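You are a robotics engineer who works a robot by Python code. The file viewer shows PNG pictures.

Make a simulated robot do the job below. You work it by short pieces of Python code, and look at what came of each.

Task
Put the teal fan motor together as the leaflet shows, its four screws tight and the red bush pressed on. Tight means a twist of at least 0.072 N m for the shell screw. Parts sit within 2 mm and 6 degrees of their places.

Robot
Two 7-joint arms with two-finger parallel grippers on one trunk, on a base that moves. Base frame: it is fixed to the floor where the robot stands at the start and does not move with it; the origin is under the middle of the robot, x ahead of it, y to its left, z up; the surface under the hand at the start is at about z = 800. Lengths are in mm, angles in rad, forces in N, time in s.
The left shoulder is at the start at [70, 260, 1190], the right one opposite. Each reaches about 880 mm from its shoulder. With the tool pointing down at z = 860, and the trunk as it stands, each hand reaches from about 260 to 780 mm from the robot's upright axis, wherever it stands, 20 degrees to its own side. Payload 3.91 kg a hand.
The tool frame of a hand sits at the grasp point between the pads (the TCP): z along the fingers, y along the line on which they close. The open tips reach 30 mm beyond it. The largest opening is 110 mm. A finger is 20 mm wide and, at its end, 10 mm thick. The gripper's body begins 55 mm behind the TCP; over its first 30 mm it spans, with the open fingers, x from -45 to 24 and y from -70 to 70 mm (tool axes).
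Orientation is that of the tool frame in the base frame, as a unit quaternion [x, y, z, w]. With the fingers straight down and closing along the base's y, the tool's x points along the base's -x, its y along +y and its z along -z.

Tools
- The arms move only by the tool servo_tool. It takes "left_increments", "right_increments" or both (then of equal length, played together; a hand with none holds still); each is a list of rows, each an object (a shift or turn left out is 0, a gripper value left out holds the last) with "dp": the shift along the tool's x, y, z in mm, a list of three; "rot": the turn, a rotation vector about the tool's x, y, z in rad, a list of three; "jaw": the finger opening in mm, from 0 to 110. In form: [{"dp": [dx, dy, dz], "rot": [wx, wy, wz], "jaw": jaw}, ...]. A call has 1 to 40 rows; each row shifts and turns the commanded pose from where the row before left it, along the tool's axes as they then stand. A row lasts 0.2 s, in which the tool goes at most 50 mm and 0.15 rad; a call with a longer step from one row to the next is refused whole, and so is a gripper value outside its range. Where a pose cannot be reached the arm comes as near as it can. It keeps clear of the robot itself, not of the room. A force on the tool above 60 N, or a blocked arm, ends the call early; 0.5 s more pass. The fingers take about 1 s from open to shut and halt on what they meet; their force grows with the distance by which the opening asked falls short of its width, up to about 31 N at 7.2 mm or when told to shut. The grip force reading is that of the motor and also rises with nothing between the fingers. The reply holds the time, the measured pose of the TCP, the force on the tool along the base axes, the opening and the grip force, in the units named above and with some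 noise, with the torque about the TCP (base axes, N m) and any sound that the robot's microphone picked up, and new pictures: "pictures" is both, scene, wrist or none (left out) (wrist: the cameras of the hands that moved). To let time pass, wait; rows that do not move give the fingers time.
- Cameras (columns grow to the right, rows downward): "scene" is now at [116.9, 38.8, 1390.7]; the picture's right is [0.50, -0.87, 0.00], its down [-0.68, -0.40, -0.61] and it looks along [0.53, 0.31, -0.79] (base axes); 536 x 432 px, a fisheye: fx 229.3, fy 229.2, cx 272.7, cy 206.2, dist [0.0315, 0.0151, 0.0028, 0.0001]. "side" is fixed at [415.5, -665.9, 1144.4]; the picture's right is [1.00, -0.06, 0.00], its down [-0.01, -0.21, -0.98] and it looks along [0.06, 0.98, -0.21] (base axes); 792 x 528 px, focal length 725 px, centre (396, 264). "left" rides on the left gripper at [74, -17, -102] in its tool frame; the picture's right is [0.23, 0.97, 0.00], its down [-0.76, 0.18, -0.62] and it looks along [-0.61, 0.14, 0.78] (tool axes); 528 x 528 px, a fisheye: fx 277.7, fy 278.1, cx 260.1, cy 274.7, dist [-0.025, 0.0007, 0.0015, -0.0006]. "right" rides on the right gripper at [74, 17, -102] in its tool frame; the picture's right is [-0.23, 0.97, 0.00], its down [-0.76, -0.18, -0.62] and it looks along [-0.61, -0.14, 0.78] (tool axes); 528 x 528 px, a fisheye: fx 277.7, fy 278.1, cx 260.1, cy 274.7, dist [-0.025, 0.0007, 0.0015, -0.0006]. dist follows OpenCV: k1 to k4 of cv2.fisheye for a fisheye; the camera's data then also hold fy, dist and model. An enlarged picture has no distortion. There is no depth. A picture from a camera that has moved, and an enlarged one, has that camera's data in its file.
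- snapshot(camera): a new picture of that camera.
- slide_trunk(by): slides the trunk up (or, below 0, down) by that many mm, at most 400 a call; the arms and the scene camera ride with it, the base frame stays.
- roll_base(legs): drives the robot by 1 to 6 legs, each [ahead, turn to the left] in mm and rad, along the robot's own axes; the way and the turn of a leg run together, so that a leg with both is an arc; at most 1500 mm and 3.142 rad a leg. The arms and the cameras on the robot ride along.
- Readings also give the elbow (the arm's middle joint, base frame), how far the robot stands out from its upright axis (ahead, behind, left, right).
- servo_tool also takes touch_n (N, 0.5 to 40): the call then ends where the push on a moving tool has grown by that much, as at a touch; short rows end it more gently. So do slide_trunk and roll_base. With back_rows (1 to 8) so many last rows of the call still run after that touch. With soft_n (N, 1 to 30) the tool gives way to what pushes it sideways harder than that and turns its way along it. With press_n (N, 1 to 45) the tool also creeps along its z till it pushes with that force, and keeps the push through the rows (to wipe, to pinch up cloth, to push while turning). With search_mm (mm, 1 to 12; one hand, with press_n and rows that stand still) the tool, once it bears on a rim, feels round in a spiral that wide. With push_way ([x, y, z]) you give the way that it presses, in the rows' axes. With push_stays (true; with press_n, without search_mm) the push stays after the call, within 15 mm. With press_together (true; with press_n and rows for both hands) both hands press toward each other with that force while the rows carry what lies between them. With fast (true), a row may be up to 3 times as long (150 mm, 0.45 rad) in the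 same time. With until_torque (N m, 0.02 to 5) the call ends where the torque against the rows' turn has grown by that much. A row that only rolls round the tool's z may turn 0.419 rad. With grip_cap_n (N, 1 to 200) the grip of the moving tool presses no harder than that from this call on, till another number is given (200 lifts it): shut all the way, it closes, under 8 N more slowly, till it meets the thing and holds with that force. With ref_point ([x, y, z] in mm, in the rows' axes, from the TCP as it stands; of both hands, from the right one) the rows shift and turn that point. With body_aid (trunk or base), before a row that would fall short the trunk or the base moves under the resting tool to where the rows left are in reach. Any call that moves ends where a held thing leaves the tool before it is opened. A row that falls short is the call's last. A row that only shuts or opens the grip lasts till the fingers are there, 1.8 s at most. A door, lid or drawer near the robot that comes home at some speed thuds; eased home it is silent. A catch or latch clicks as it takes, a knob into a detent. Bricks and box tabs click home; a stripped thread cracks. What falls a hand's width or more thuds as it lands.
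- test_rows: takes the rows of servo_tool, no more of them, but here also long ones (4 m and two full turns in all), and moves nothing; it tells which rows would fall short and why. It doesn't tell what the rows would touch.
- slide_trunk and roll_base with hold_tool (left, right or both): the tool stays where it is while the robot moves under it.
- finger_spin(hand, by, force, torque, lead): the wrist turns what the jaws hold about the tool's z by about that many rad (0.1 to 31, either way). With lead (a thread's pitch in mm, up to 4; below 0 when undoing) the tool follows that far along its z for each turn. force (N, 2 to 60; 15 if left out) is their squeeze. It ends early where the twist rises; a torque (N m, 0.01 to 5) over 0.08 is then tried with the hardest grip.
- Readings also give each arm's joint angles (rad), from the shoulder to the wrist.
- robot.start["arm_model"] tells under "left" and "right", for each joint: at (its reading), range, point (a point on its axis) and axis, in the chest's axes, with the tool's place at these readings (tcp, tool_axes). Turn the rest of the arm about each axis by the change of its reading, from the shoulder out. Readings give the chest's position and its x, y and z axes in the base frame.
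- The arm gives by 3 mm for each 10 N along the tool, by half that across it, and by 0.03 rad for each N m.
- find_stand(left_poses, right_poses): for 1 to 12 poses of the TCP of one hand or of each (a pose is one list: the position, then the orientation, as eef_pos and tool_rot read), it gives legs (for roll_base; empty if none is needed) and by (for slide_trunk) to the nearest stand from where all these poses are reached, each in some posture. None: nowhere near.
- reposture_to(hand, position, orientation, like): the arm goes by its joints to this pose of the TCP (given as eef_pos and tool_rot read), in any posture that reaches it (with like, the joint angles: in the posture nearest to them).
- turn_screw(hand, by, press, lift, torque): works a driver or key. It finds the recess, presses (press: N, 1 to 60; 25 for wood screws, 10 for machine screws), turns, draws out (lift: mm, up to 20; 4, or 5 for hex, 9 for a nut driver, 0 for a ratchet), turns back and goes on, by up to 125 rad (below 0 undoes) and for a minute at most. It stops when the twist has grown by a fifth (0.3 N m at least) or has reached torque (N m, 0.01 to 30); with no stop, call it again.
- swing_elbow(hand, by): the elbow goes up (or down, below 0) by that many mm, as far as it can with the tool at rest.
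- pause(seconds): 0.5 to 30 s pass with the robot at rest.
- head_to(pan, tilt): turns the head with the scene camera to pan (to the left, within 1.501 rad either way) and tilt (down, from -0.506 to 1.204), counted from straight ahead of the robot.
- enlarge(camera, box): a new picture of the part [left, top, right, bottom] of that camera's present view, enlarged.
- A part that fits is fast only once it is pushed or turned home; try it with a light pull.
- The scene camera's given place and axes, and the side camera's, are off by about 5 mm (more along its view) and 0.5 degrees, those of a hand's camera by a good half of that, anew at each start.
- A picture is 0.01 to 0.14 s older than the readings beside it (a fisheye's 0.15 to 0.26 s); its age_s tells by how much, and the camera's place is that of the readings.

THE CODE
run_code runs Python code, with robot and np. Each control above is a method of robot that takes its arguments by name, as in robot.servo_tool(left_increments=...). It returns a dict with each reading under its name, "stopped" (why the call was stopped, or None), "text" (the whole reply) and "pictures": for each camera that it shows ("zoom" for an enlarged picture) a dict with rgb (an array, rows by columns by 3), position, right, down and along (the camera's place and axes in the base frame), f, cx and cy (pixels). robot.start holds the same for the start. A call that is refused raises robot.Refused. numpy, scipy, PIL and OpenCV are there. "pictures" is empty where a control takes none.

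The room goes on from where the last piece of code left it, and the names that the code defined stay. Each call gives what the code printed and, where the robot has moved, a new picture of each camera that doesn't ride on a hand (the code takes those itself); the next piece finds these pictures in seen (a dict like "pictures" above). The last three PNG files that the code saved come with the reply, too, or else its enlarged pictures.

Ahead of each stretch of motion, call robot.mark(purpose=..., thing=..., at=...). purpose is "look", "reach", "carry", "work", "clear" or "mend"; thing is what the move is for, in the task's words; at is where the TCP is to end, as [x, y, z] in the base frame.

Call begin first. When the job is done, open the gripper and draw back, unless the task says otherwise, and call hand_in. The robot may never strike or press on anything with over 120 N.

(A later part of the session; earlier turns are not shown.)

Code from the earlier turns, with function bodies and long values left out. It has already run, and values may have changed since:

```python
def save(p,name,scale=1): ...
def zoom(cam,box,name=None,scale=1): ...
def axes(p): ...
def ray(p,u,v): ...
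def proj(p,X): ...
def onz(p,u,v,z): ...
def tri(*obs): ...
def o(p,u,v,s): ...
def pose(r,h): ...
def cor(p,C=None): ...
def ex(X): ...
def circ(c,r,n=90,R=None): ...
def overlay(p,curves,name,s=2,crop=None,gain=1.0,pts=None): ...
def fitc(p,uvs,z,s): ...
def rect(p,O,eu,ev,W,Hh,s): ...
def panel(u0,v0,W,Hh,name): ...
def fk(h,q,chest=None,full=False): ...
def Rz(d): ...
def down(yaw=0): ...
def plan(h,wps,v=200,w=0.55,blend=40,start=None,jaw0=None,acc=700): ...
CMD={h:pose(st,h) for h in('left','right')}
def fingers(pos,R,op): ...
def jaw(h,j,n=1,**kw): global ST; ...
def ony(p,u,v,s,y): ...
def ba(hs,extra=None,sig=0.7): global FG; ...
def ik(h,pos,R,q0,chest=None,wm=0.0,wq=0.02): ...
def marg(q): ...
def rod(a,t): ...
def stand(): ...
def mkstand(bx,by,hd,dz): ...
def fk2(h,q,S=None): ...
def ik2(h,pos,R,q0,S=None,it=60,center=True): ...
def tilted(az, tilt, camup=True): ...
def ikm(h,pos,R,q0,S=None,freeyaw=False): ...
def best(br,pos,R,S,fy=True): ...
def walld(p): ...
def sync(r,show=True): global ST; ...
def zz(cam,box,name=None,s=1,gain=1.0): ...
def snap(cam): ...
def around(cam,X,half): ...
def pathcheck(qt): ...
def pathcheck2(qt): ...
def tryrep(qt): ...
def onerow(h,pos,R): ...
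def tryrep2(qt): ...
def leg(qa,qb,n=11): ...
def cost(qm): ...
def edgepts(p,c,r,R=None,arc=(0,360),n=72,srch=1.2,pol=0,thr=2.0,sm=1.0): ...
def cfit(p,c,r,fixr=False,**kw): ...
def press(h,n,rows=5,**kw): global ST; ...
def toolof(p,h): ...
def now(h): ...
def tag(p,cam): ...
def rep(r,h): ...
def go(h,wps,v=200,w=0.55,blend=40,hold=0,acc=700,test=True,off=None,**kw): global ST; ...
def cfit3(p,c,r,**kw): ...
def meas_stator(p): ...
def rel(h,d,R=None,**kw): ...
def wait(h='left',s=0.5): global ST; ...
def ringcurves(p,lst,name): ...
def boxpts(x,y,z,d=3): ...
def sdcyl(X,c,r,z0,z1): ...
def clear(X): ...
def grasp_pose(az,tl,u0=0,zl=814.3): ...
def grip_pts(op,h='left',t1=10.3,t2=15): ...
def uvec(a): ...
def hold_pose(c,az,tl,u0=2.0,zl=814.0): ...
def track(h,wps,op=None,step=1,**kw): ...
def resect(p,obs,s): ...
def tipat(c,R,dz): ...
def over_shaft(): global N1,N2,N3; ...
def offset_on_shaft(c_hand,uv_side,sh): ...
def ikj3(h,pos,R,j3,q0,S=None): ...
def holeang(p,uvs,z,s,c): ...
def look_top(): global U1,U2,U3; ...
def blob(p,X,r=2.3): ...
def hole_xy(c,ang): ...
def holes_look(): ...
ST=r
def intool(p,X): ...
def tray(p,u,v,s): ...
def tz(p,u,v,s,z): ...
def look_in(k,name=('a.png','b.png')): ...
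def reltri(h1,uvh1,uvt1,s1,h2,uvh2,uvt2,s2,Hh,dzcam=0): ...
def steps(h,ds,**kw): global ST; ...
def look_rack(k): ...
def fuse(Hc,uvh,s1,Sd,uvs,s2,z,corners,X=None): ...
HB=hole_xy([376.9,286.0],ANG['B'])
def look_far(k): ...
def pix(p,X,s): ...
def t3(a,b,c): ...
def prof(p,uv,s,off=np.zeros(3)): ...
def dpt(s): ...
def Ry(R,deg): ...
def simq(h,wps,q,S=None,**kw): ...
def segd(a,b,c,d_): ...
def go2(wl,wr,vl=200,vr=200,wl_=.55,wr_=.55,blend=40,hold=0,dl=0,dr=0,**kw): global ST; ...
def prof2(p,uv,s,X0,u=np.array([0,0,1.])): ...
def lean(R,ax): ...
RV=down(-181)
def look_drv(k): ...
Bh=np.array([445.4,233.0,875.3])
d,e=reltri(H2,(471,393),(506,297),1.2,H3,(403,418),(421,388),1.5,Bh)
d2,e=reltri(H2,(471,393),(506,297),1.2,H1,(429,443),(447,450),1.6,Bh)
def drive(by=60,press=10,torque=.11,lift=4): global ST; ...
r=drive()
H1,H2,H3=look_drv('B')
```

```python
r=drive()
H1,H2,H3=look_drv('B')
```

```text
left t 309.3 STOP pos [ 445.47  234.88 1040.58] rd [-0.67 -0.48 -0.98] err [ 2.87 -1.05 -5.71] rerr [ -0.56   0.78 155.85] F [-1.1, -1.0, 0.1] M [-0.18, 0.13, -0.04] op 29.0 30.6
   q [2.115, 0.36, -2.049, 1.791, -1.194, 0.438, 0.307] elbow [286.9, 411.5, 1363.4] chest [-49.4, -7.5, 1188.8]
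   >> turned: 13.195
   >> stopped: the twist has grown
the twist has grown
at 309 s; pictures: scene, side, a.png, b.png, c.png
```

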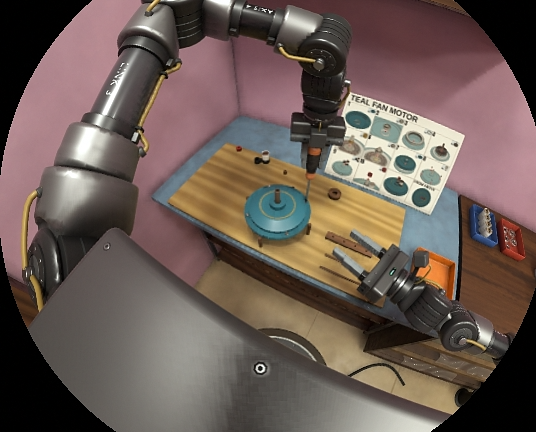

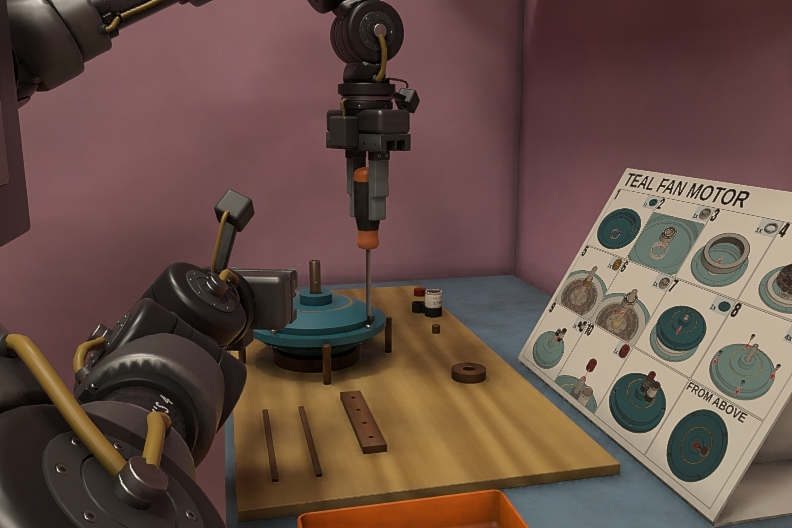

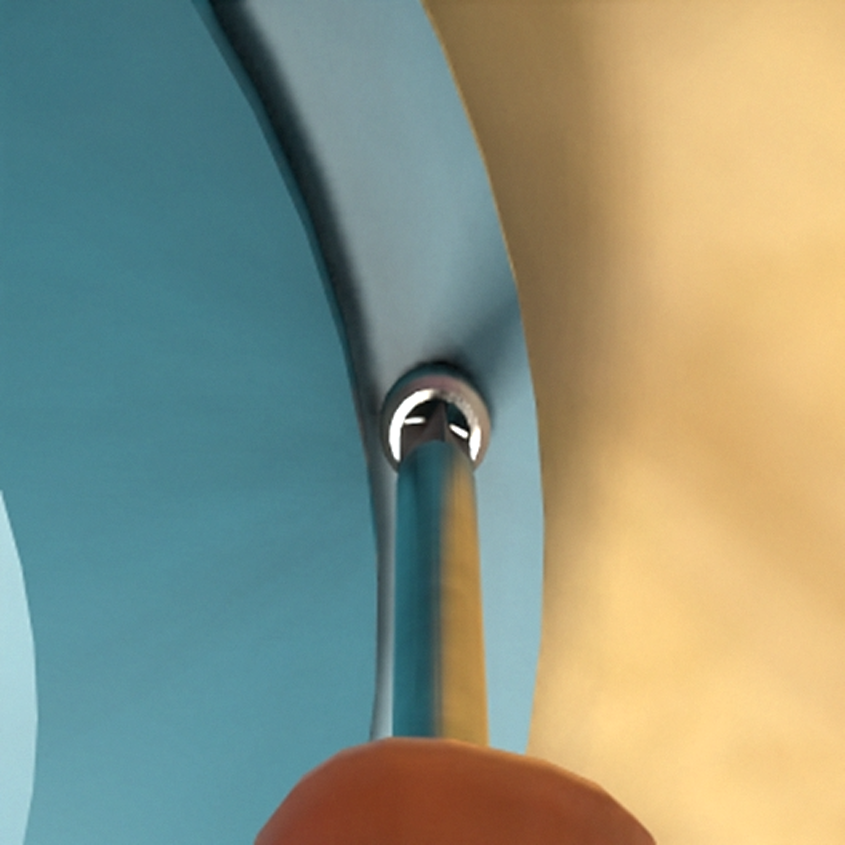

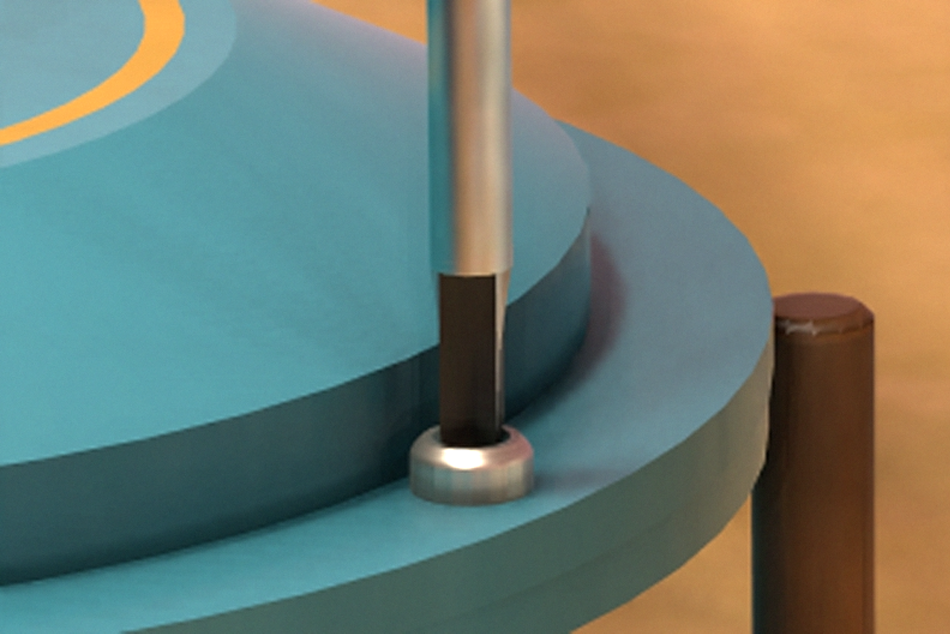

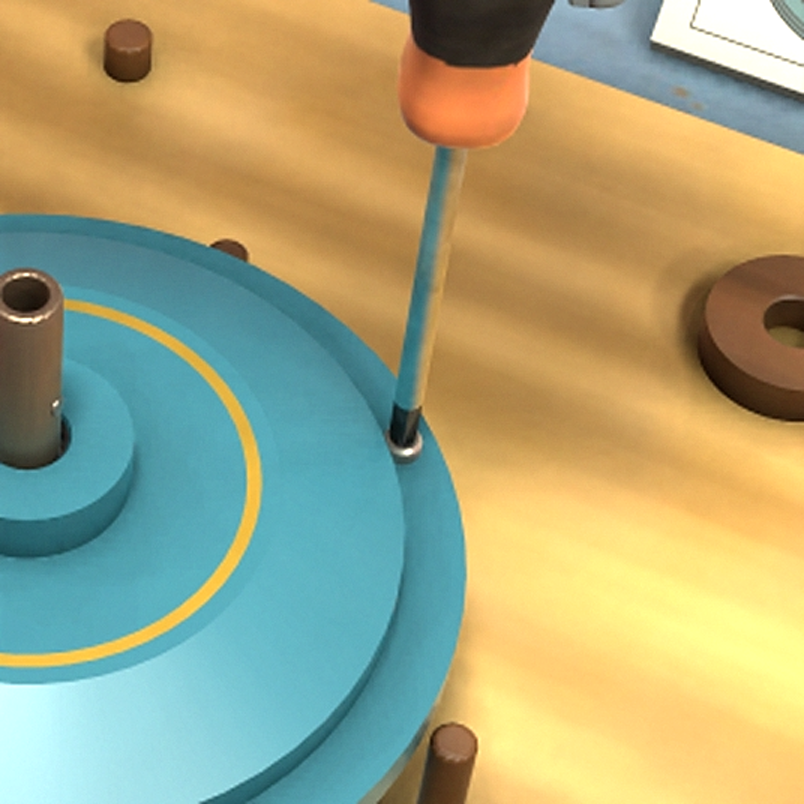

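```python
def yawof(R): return np.degrees(np.arctan2(-R[1,0],-R[0,0]))
y0=yawof(now('left')[1])
r=robot.servo_tool(left_increments=[{'dp':[0,0,0]}]*3+[{'rot':[0,0,.02]}]*14,press_n=10,until_torque=.1);ST=r;rep(r,'left');CMD['left']=now('left')
print(y0,yawof(now('left')[1]))
H1b=zz('left',around('left',HB+[0,0,4],14),'a.png',1.6,1.6)
H2b=zz('side',around('side',HB+[0,0,12],18),'b.png',1.2,2.0)
```

```text
left t 312.2 STOP pos [ 446.68  234.55 1040.88] rd [-1.68 -0.15 -1.28] err [ 1.2  -0.33  0.3 ] rerr [-0.07  0.04 -7.93] F [-0.4, -1.1, -0.3] M [-0.14, 0.12, 0.02] op 29.0 30.9
   q [2.119, 0.356, -2.058, 1.789, -1.187, 0.442, 0.168] elbow [284.5, 408.3, 1366.0] chest [-49.7, -7.7, 1188.9]
   >> stopped in row 12 (left hand): the torque grew by the amount asked; the commanded pose is now the measured one
-144.32523390266462 -152.25380254049384
at 312 s; pictures: scene, side, a.png, b.png
```

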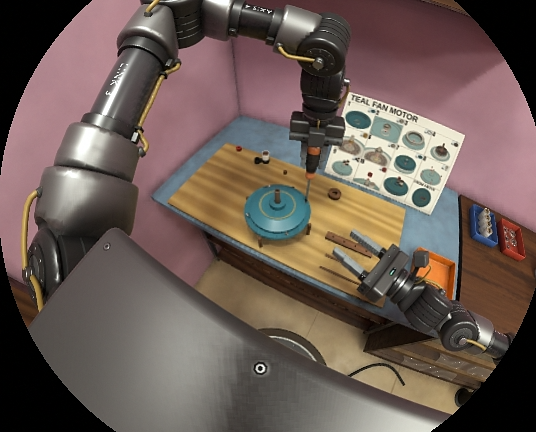

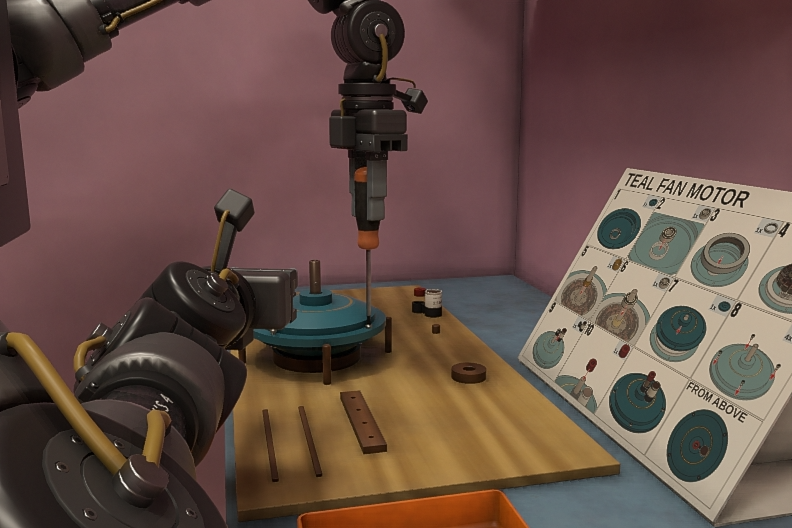

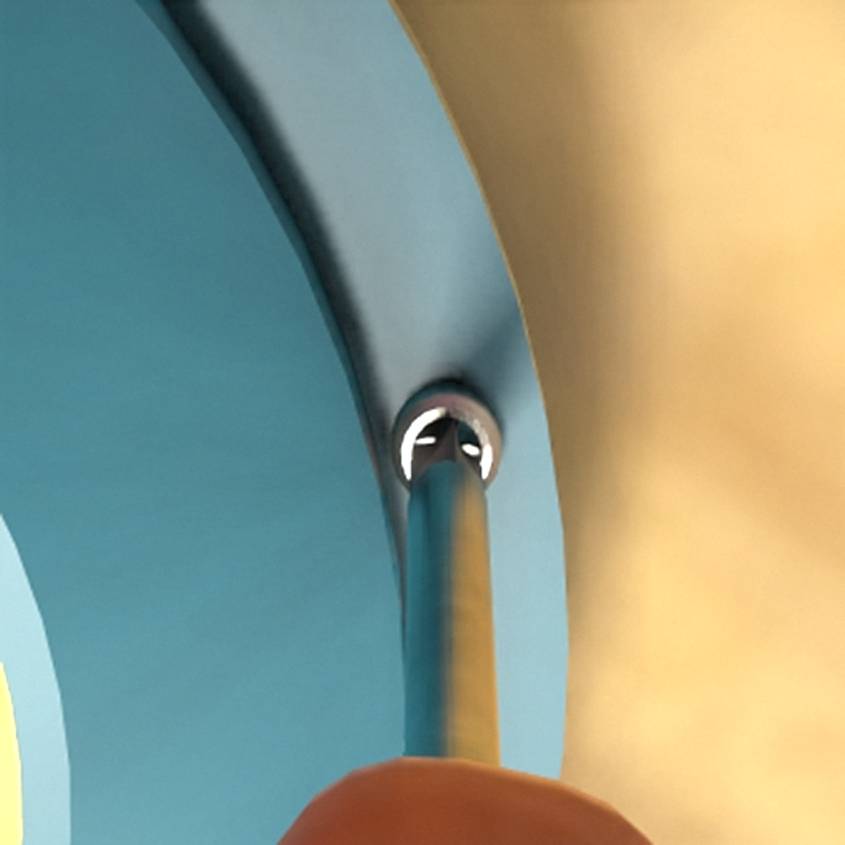

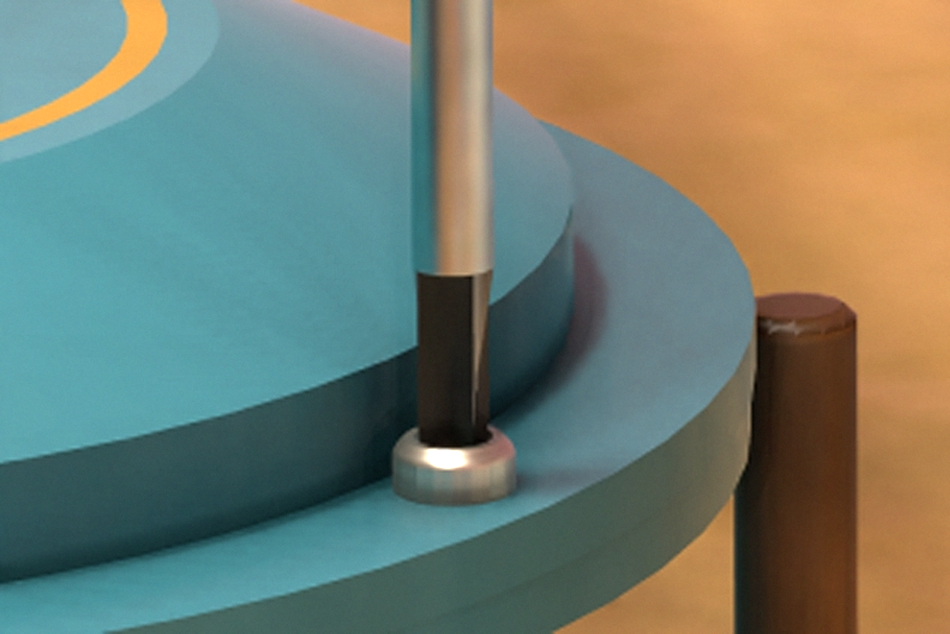

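```python
T=np.array([426.3,356.6,1051.5])
robot.mark(purpose='carry',thing='screwdriver',at=[float(x) for x in T])
p=now('left')[0]
go('left',[(p+[0,0,32],None),([442,300,1074],down(-168)),(T+[0,0,16],RV),(T,None)],v=150,blend=14,hold=2)
H1,H2,H3=look_drv('C')
zz('side',around('side',HB+[0,0,5],16),'d.png',.8,2.0);
import os;os.remove('d.png')
```

```text
left t 314.3  pos [ 424.11  357.48 1047.78] rd [1.49 0.52 0.82] err [-2.19  0.88 -3.72] rerr [ 0.41 -0.08 -0.13] F [0.3, -0.7, -0.7] M [-0.03, 0.0, 0.0] op 29.0 31.3
   q [2.224, 0.593, -2.225, 1.834, -1.19, 0.442, -0.579] elbow [228.2, 487.6, 1373.7] chest [-49.5, -6.4, 1190.4]
at 314 s; pictures: scene, side, a.png, b.png, c.png
```

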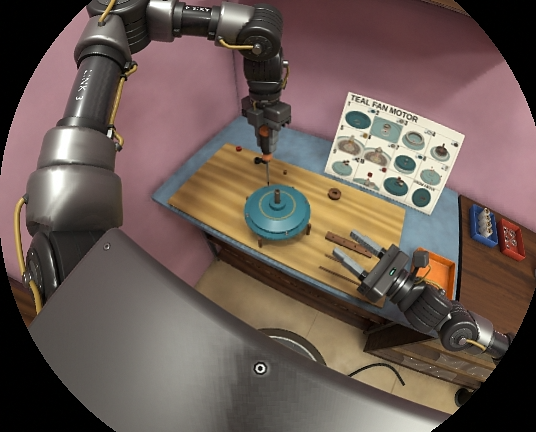

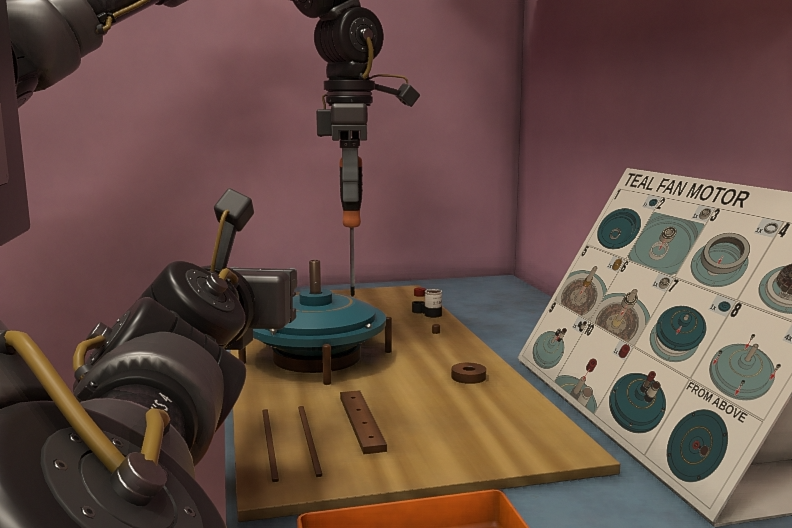

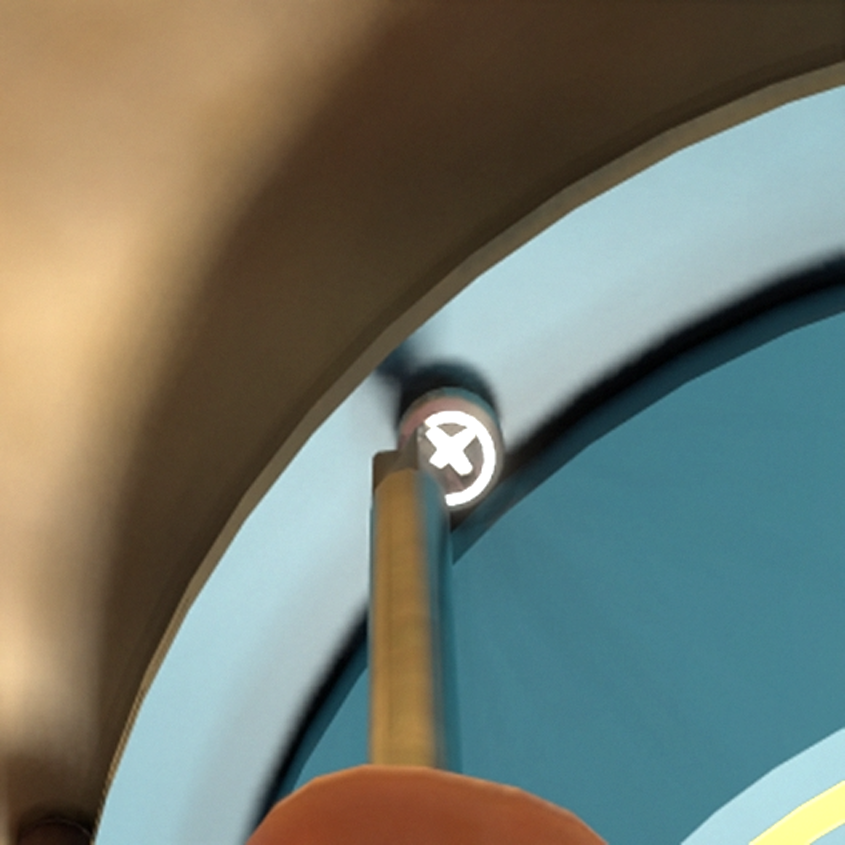

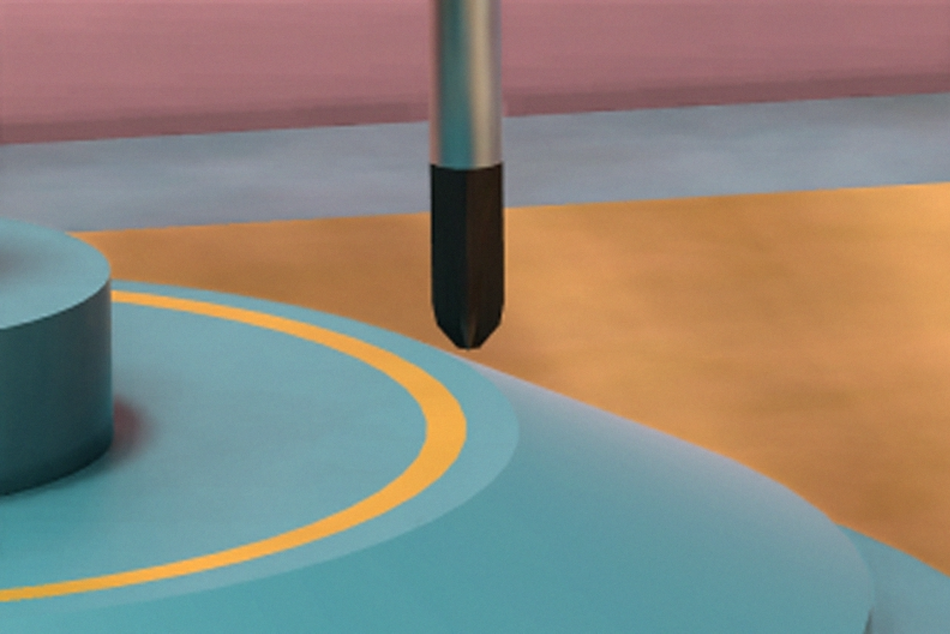

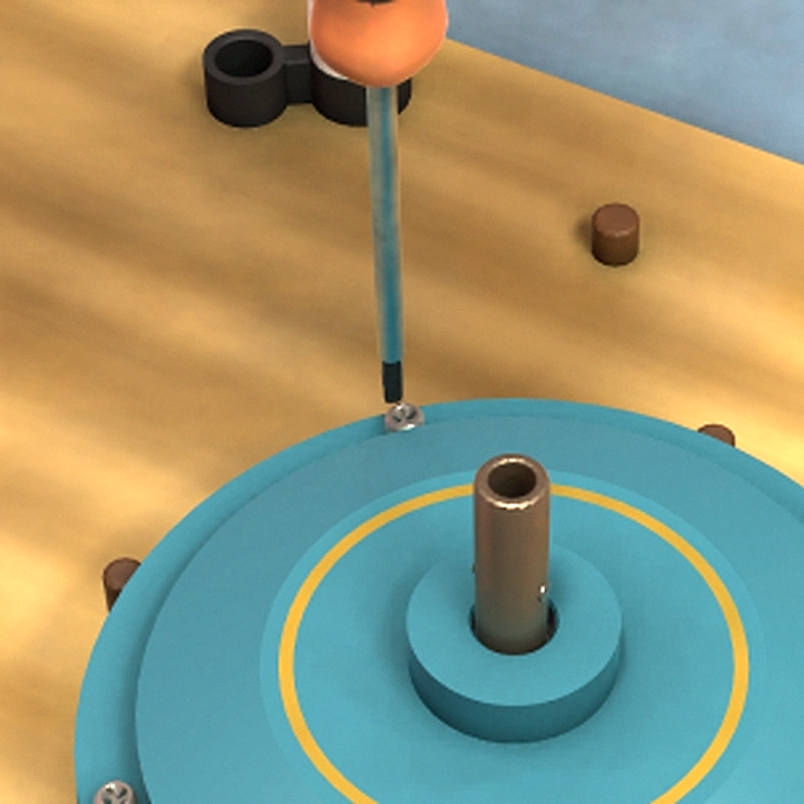

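```python
Ch=np.array([427.0,353.9,875.3])
d,e=reltri(H1,(451,458),(410,459),1.6,H3,(403,415),(393,402),1.5,Ch);print(d,e)
d2,e=reltri(H1,(451,458),(410,459),1.6,H2,pix(H2,Ch,1.2),(469,348),1.2,Ch);print(d2,e)
d=(d+d2)/2;assert np.hypot(*d[:2])<5 and 1<d[2]<9
robot.mark(purpose='work',thing='screw C',at=[426,355,1042])
rel('left',[-d[0],-d[1],4.5-d[2]],v=40,hold=2)
H1,H2,H3=look_drv('C')
```

```text
[-0.02  3.22  2.34] [0.28, 0.28]
[-0.57  3.45  2.08] [0.31, 0.31]
left t 315.0  pos [ 426.37  354.19 1052.24] rd [ 1.03 -0.69 -0.24] err [1.96 0.04 2.17] rerr [ 0.29 -0.06 -0.15] F [-0.1, 0.3, -1.2] M [0.02, -0.01, -0.03] op 29.0 30.9
   q [2.227, 0.586, -2.22, 1.834, -1.194, 0.447, -0.571] elbow [229.5, 482.7, 1376.6] chest [-49.2, -6.8, 1190.3]
at 315 s; pictures: scene, side, a.png, b.png, c.png
```

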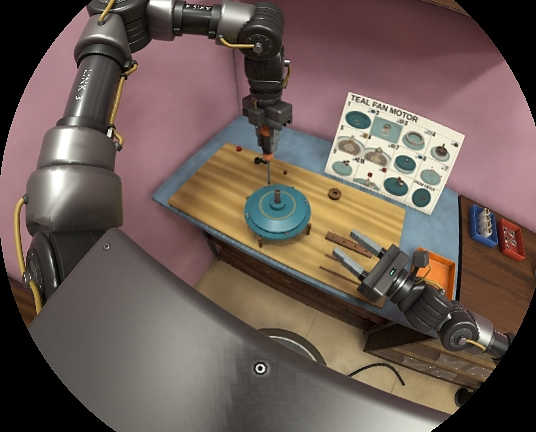

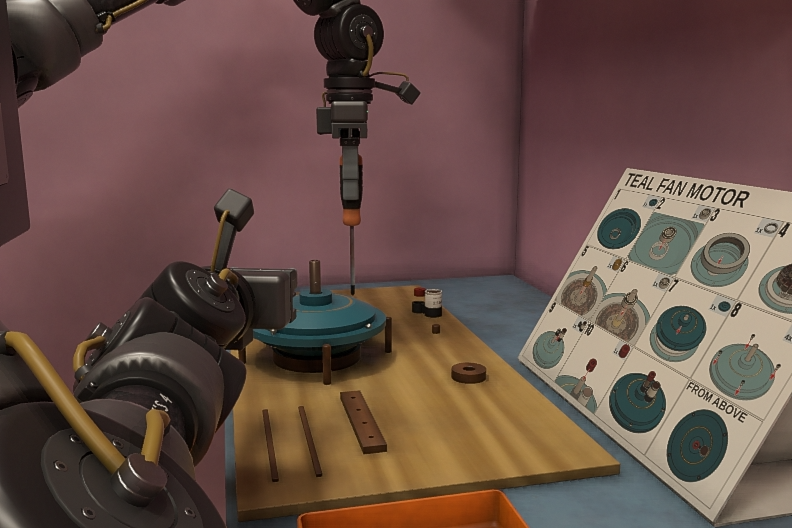

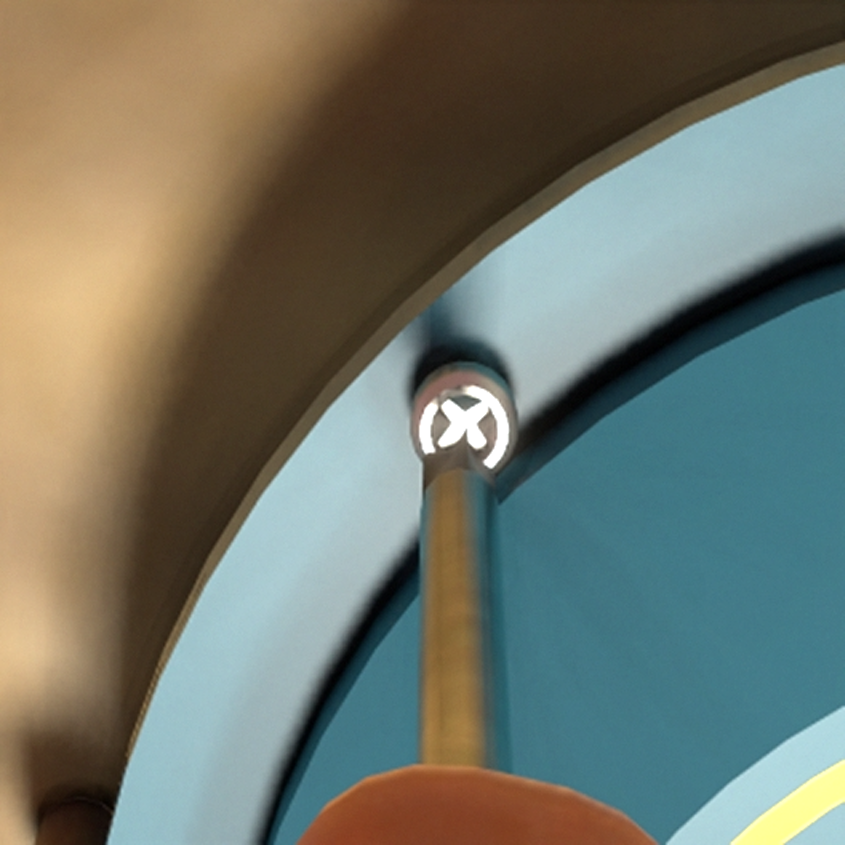

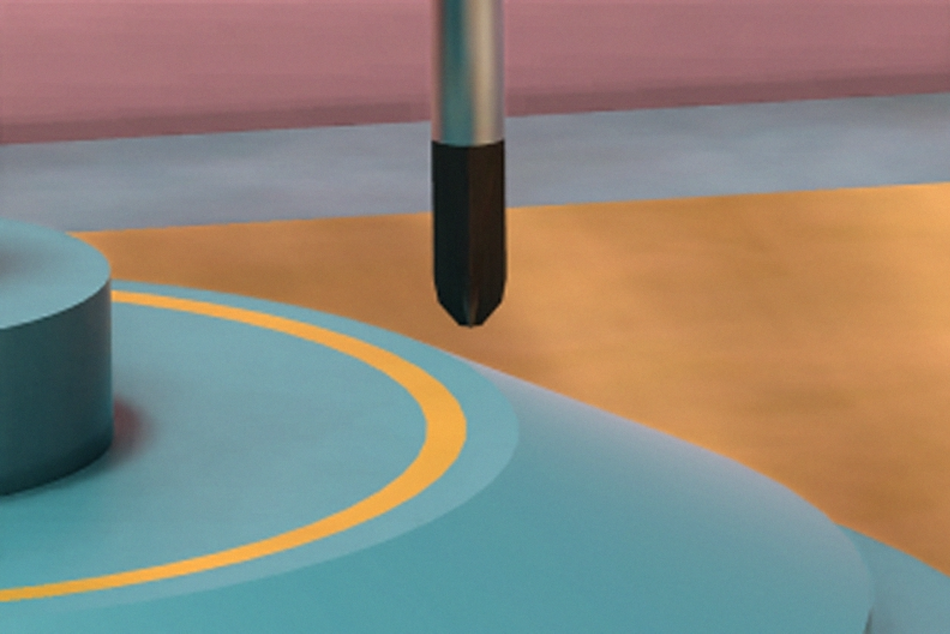

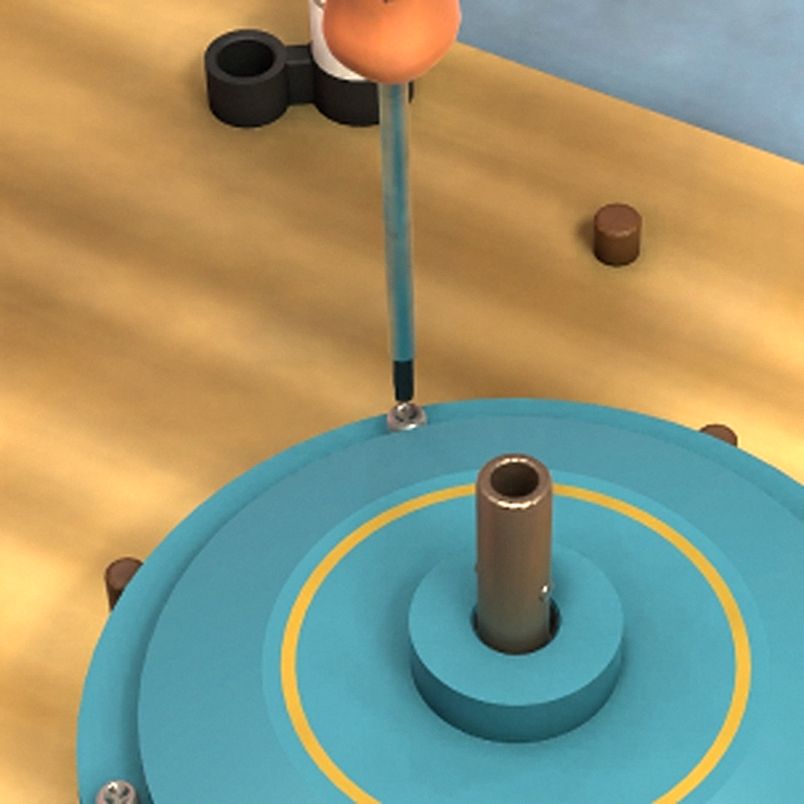

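```python
r=drive(torque=.12)
H1,H2,H3=look_drv('C')
```

```text
left t 369.2  pos [ 424.61  354.74 1047.71] rd [ 0.89  0.86 -0.11] err [ 0.2   0.59 -2.36] rerr [  0.57  -0.43 -98.76] F [0.3, 0.0, -0.5] M [-0.02, -0.03, 0.02] op 29.0 31.0
   q [2.307, 0.538, -2.391, 1.864, -1.019, 0.471, -2.244] elbow [216.9, 470.4, 1399.8] chest [-49.1, -6.6, 1190.6]
   >> turned: 11.449
None
at 369 s; pictures: scene, side, a.png, b.png, c.png
```

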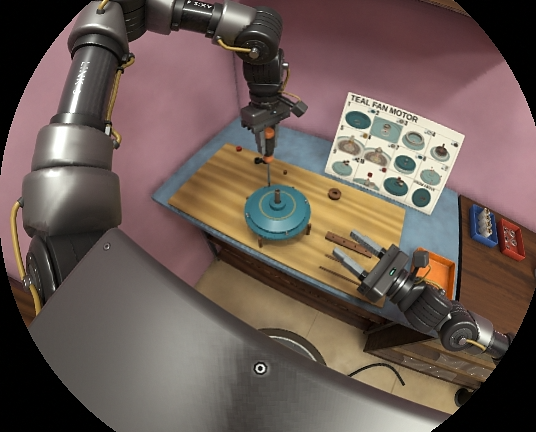

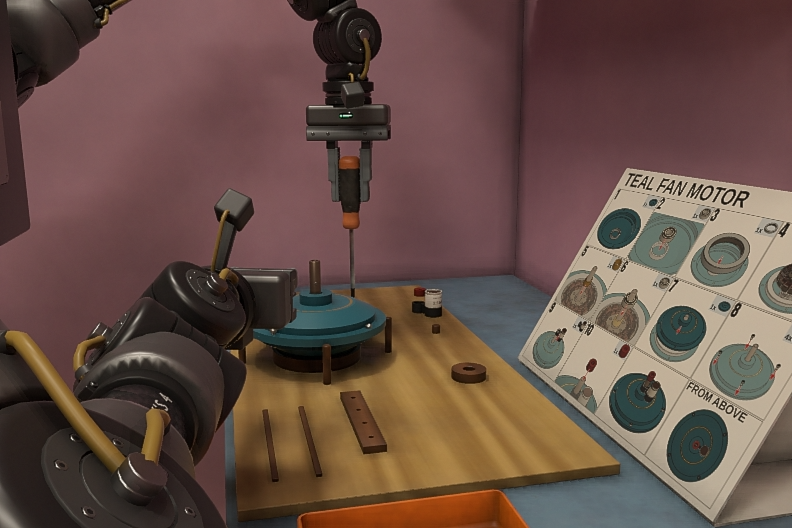

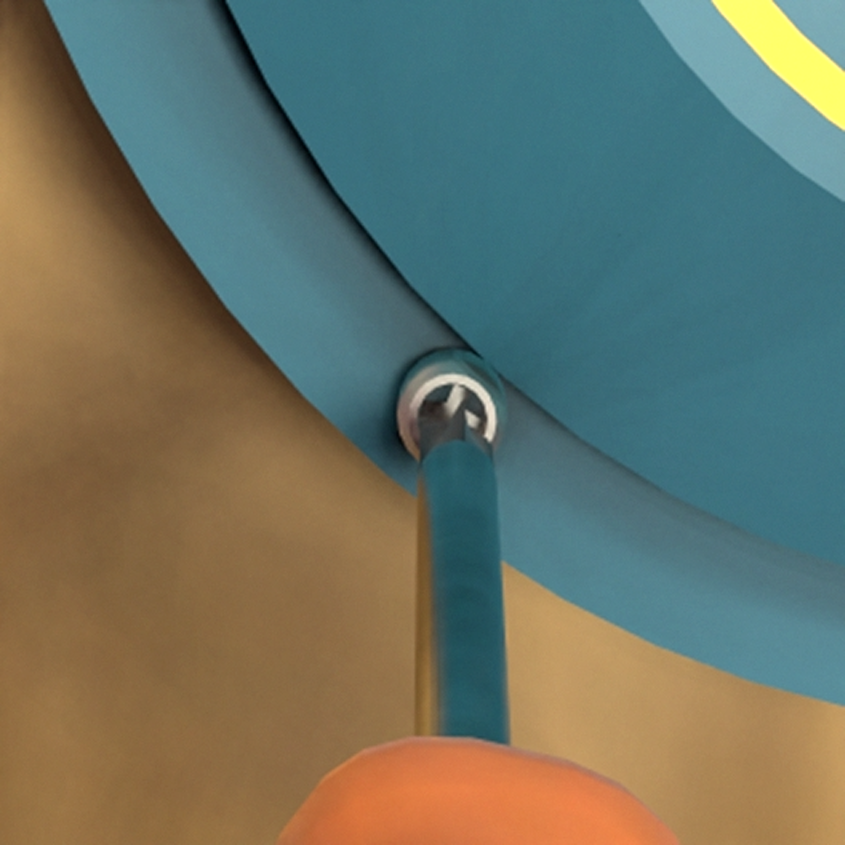

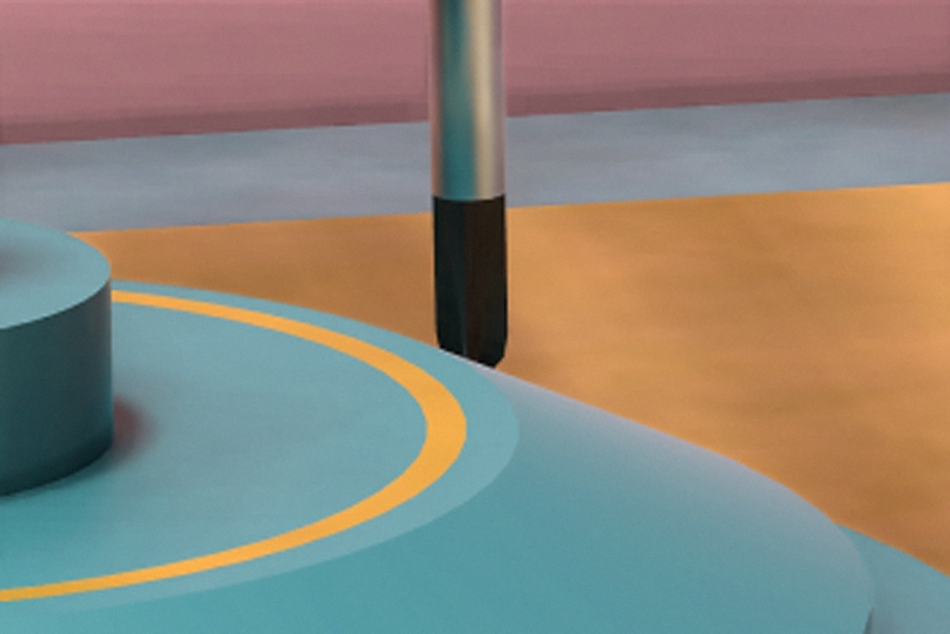

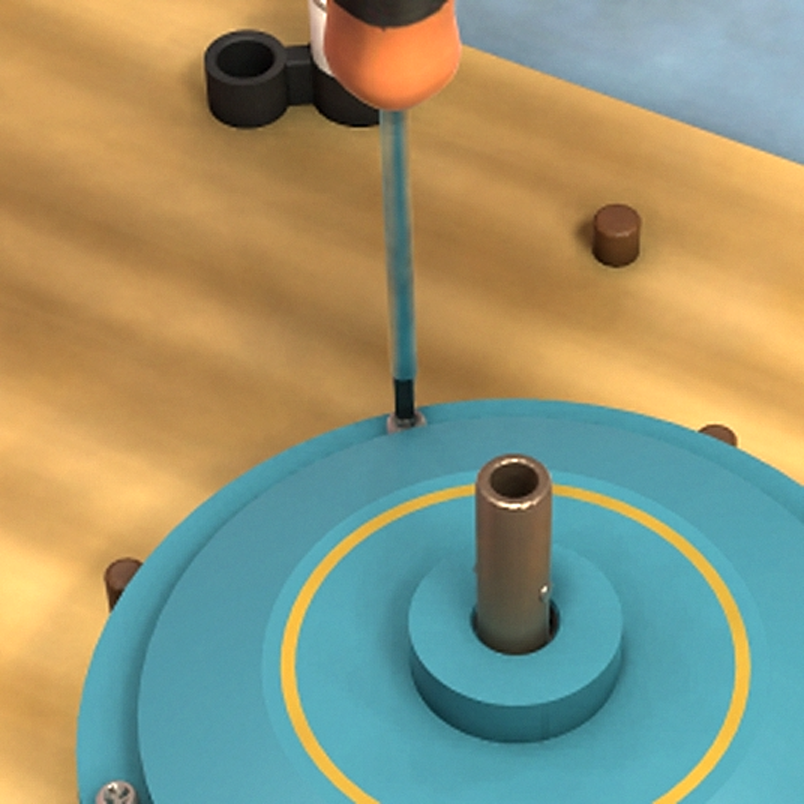

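```python
r=drive(torque=.12)
H1,H2,H3=look_drv('C')
```

```text
left t 415.8 STOP pos [ 427.29  354.86 1040.59] rd [-0.49 -0.46  0.11] err [ 2.68  0.12 -7.12] rerr [ -0.65   0.72 134.27] F [-0.7, -0.4, 0.1] M [-0.08, 0.04, 0.01] op 29.0 30.5
   q [2.162, 0.614, -2.142, 1.822, -1.253, 0.414, 0.031] elbow [234.9, 492.9, 1354.3] chest [-49.1, -6.5, 1189.0]
   >> turned: 13.631
   >> stopped: the twist has grown
the twist has grown
at 416 s; pictures: scene, side, a.png, b.png, c.png
```

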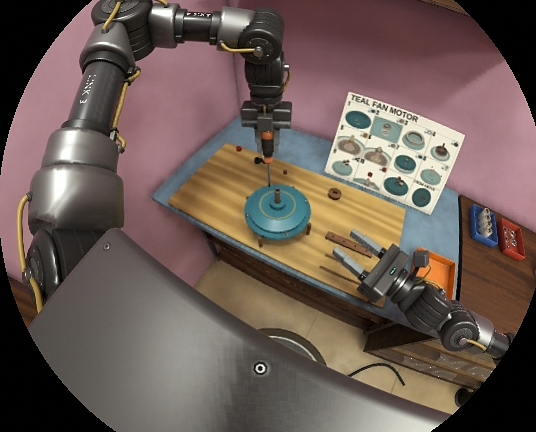

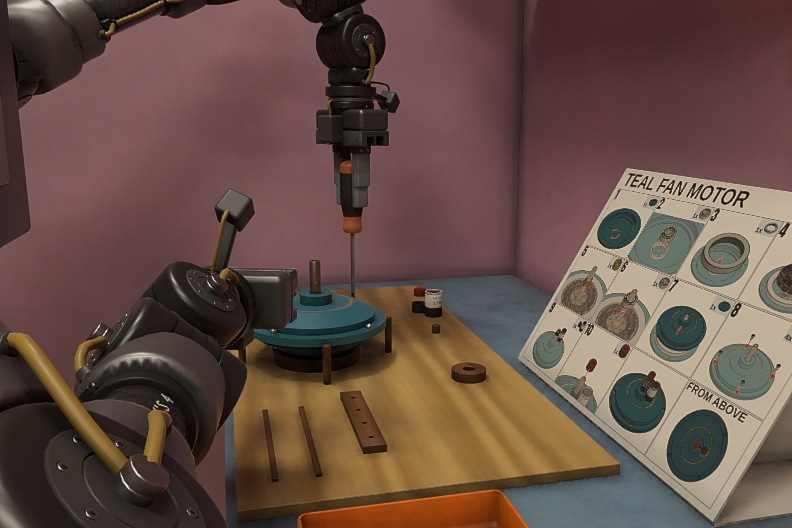

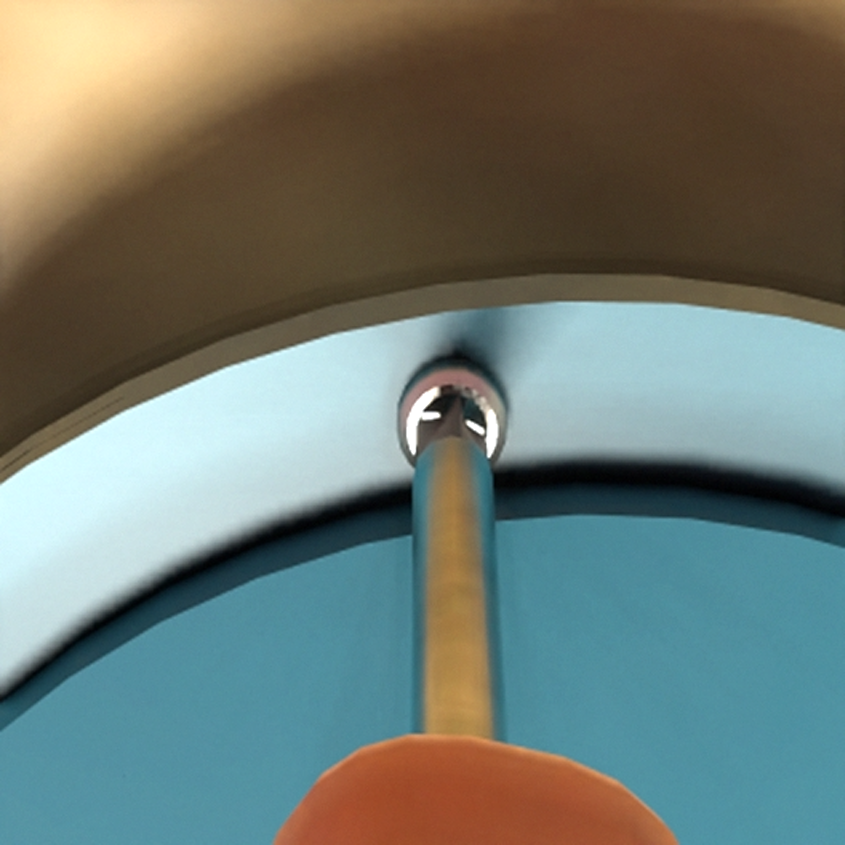

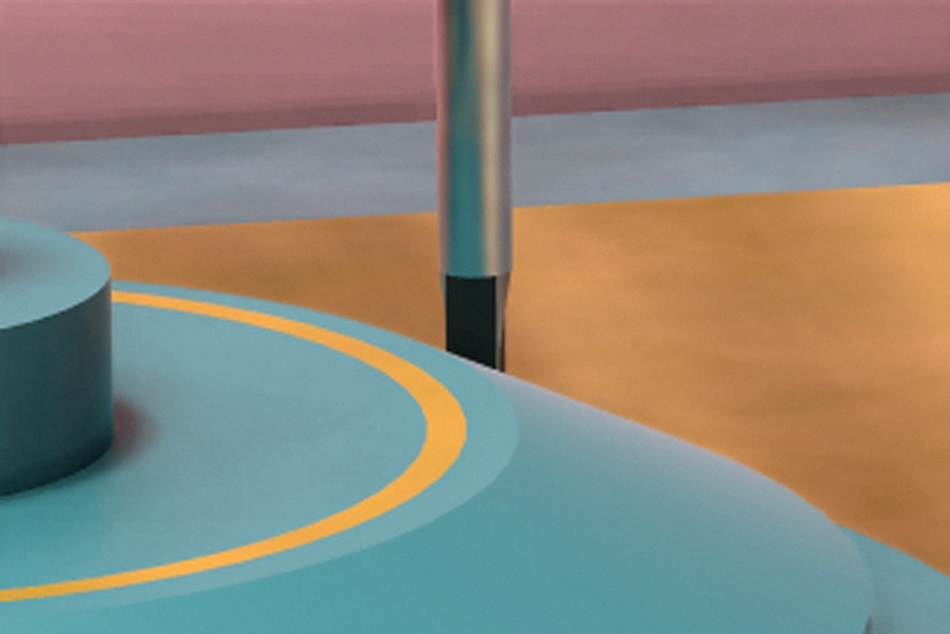

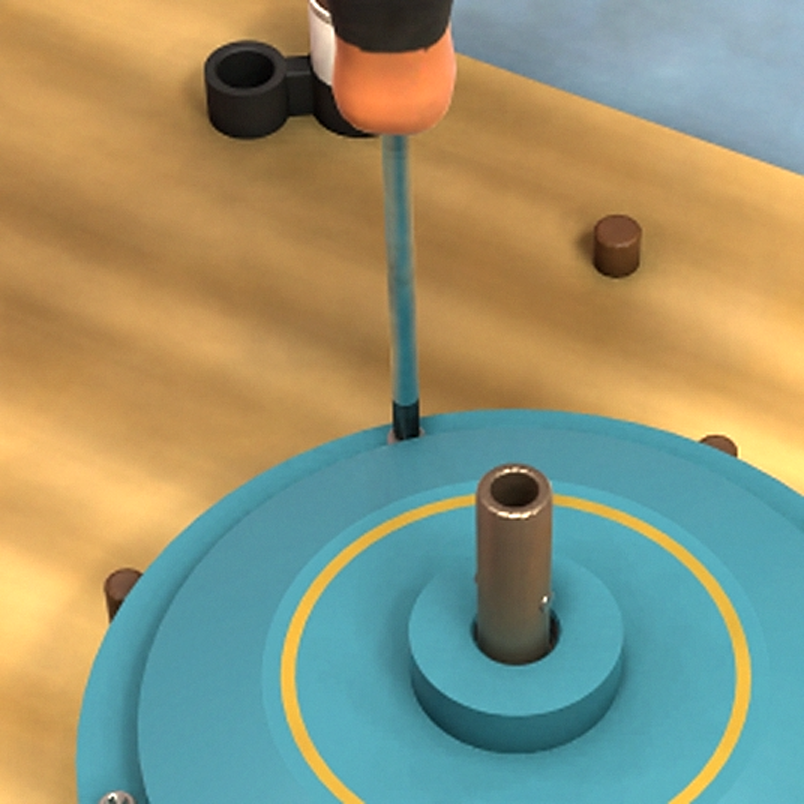

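```python
RV2=down(yawof(now('left')[1]));print(yawof(RV2))
T=np.array([306.5,335.8,1052.5])
robot.mark(purpose='carry',thing='screwdriver',at=[float(x) for x in T])
p=now('left')[0]
go('left',[(p+[0,0,32],None),([365,350,1076],RV2),(T+[0,0,18],None),(T,None)],v=150,blend=14,hold=2)
H1,H2,H3=look_drv('D')
```

```text
-145.48789215476867
left t 417.8  pos [ 305.51  334.77 1050.28] rd [-0.31  0.83  0.32] err [-0.99 -1.03 -2.22] rerr [ 0.42 -0.47 -0.02] F [-0.8, 0.4, 0.7] M [0.06, -0.01, 0.03] op 29.0 30.0
   q [2.293, 0.768, -2.07, 2.347, -1.244, 0.37, 0.408] elbow [178.8, 533.1, 1372.9] chest [-50.3, -5.5, 1190.4]
at 418 s; pictures: scene, side, a.png, c.png
```

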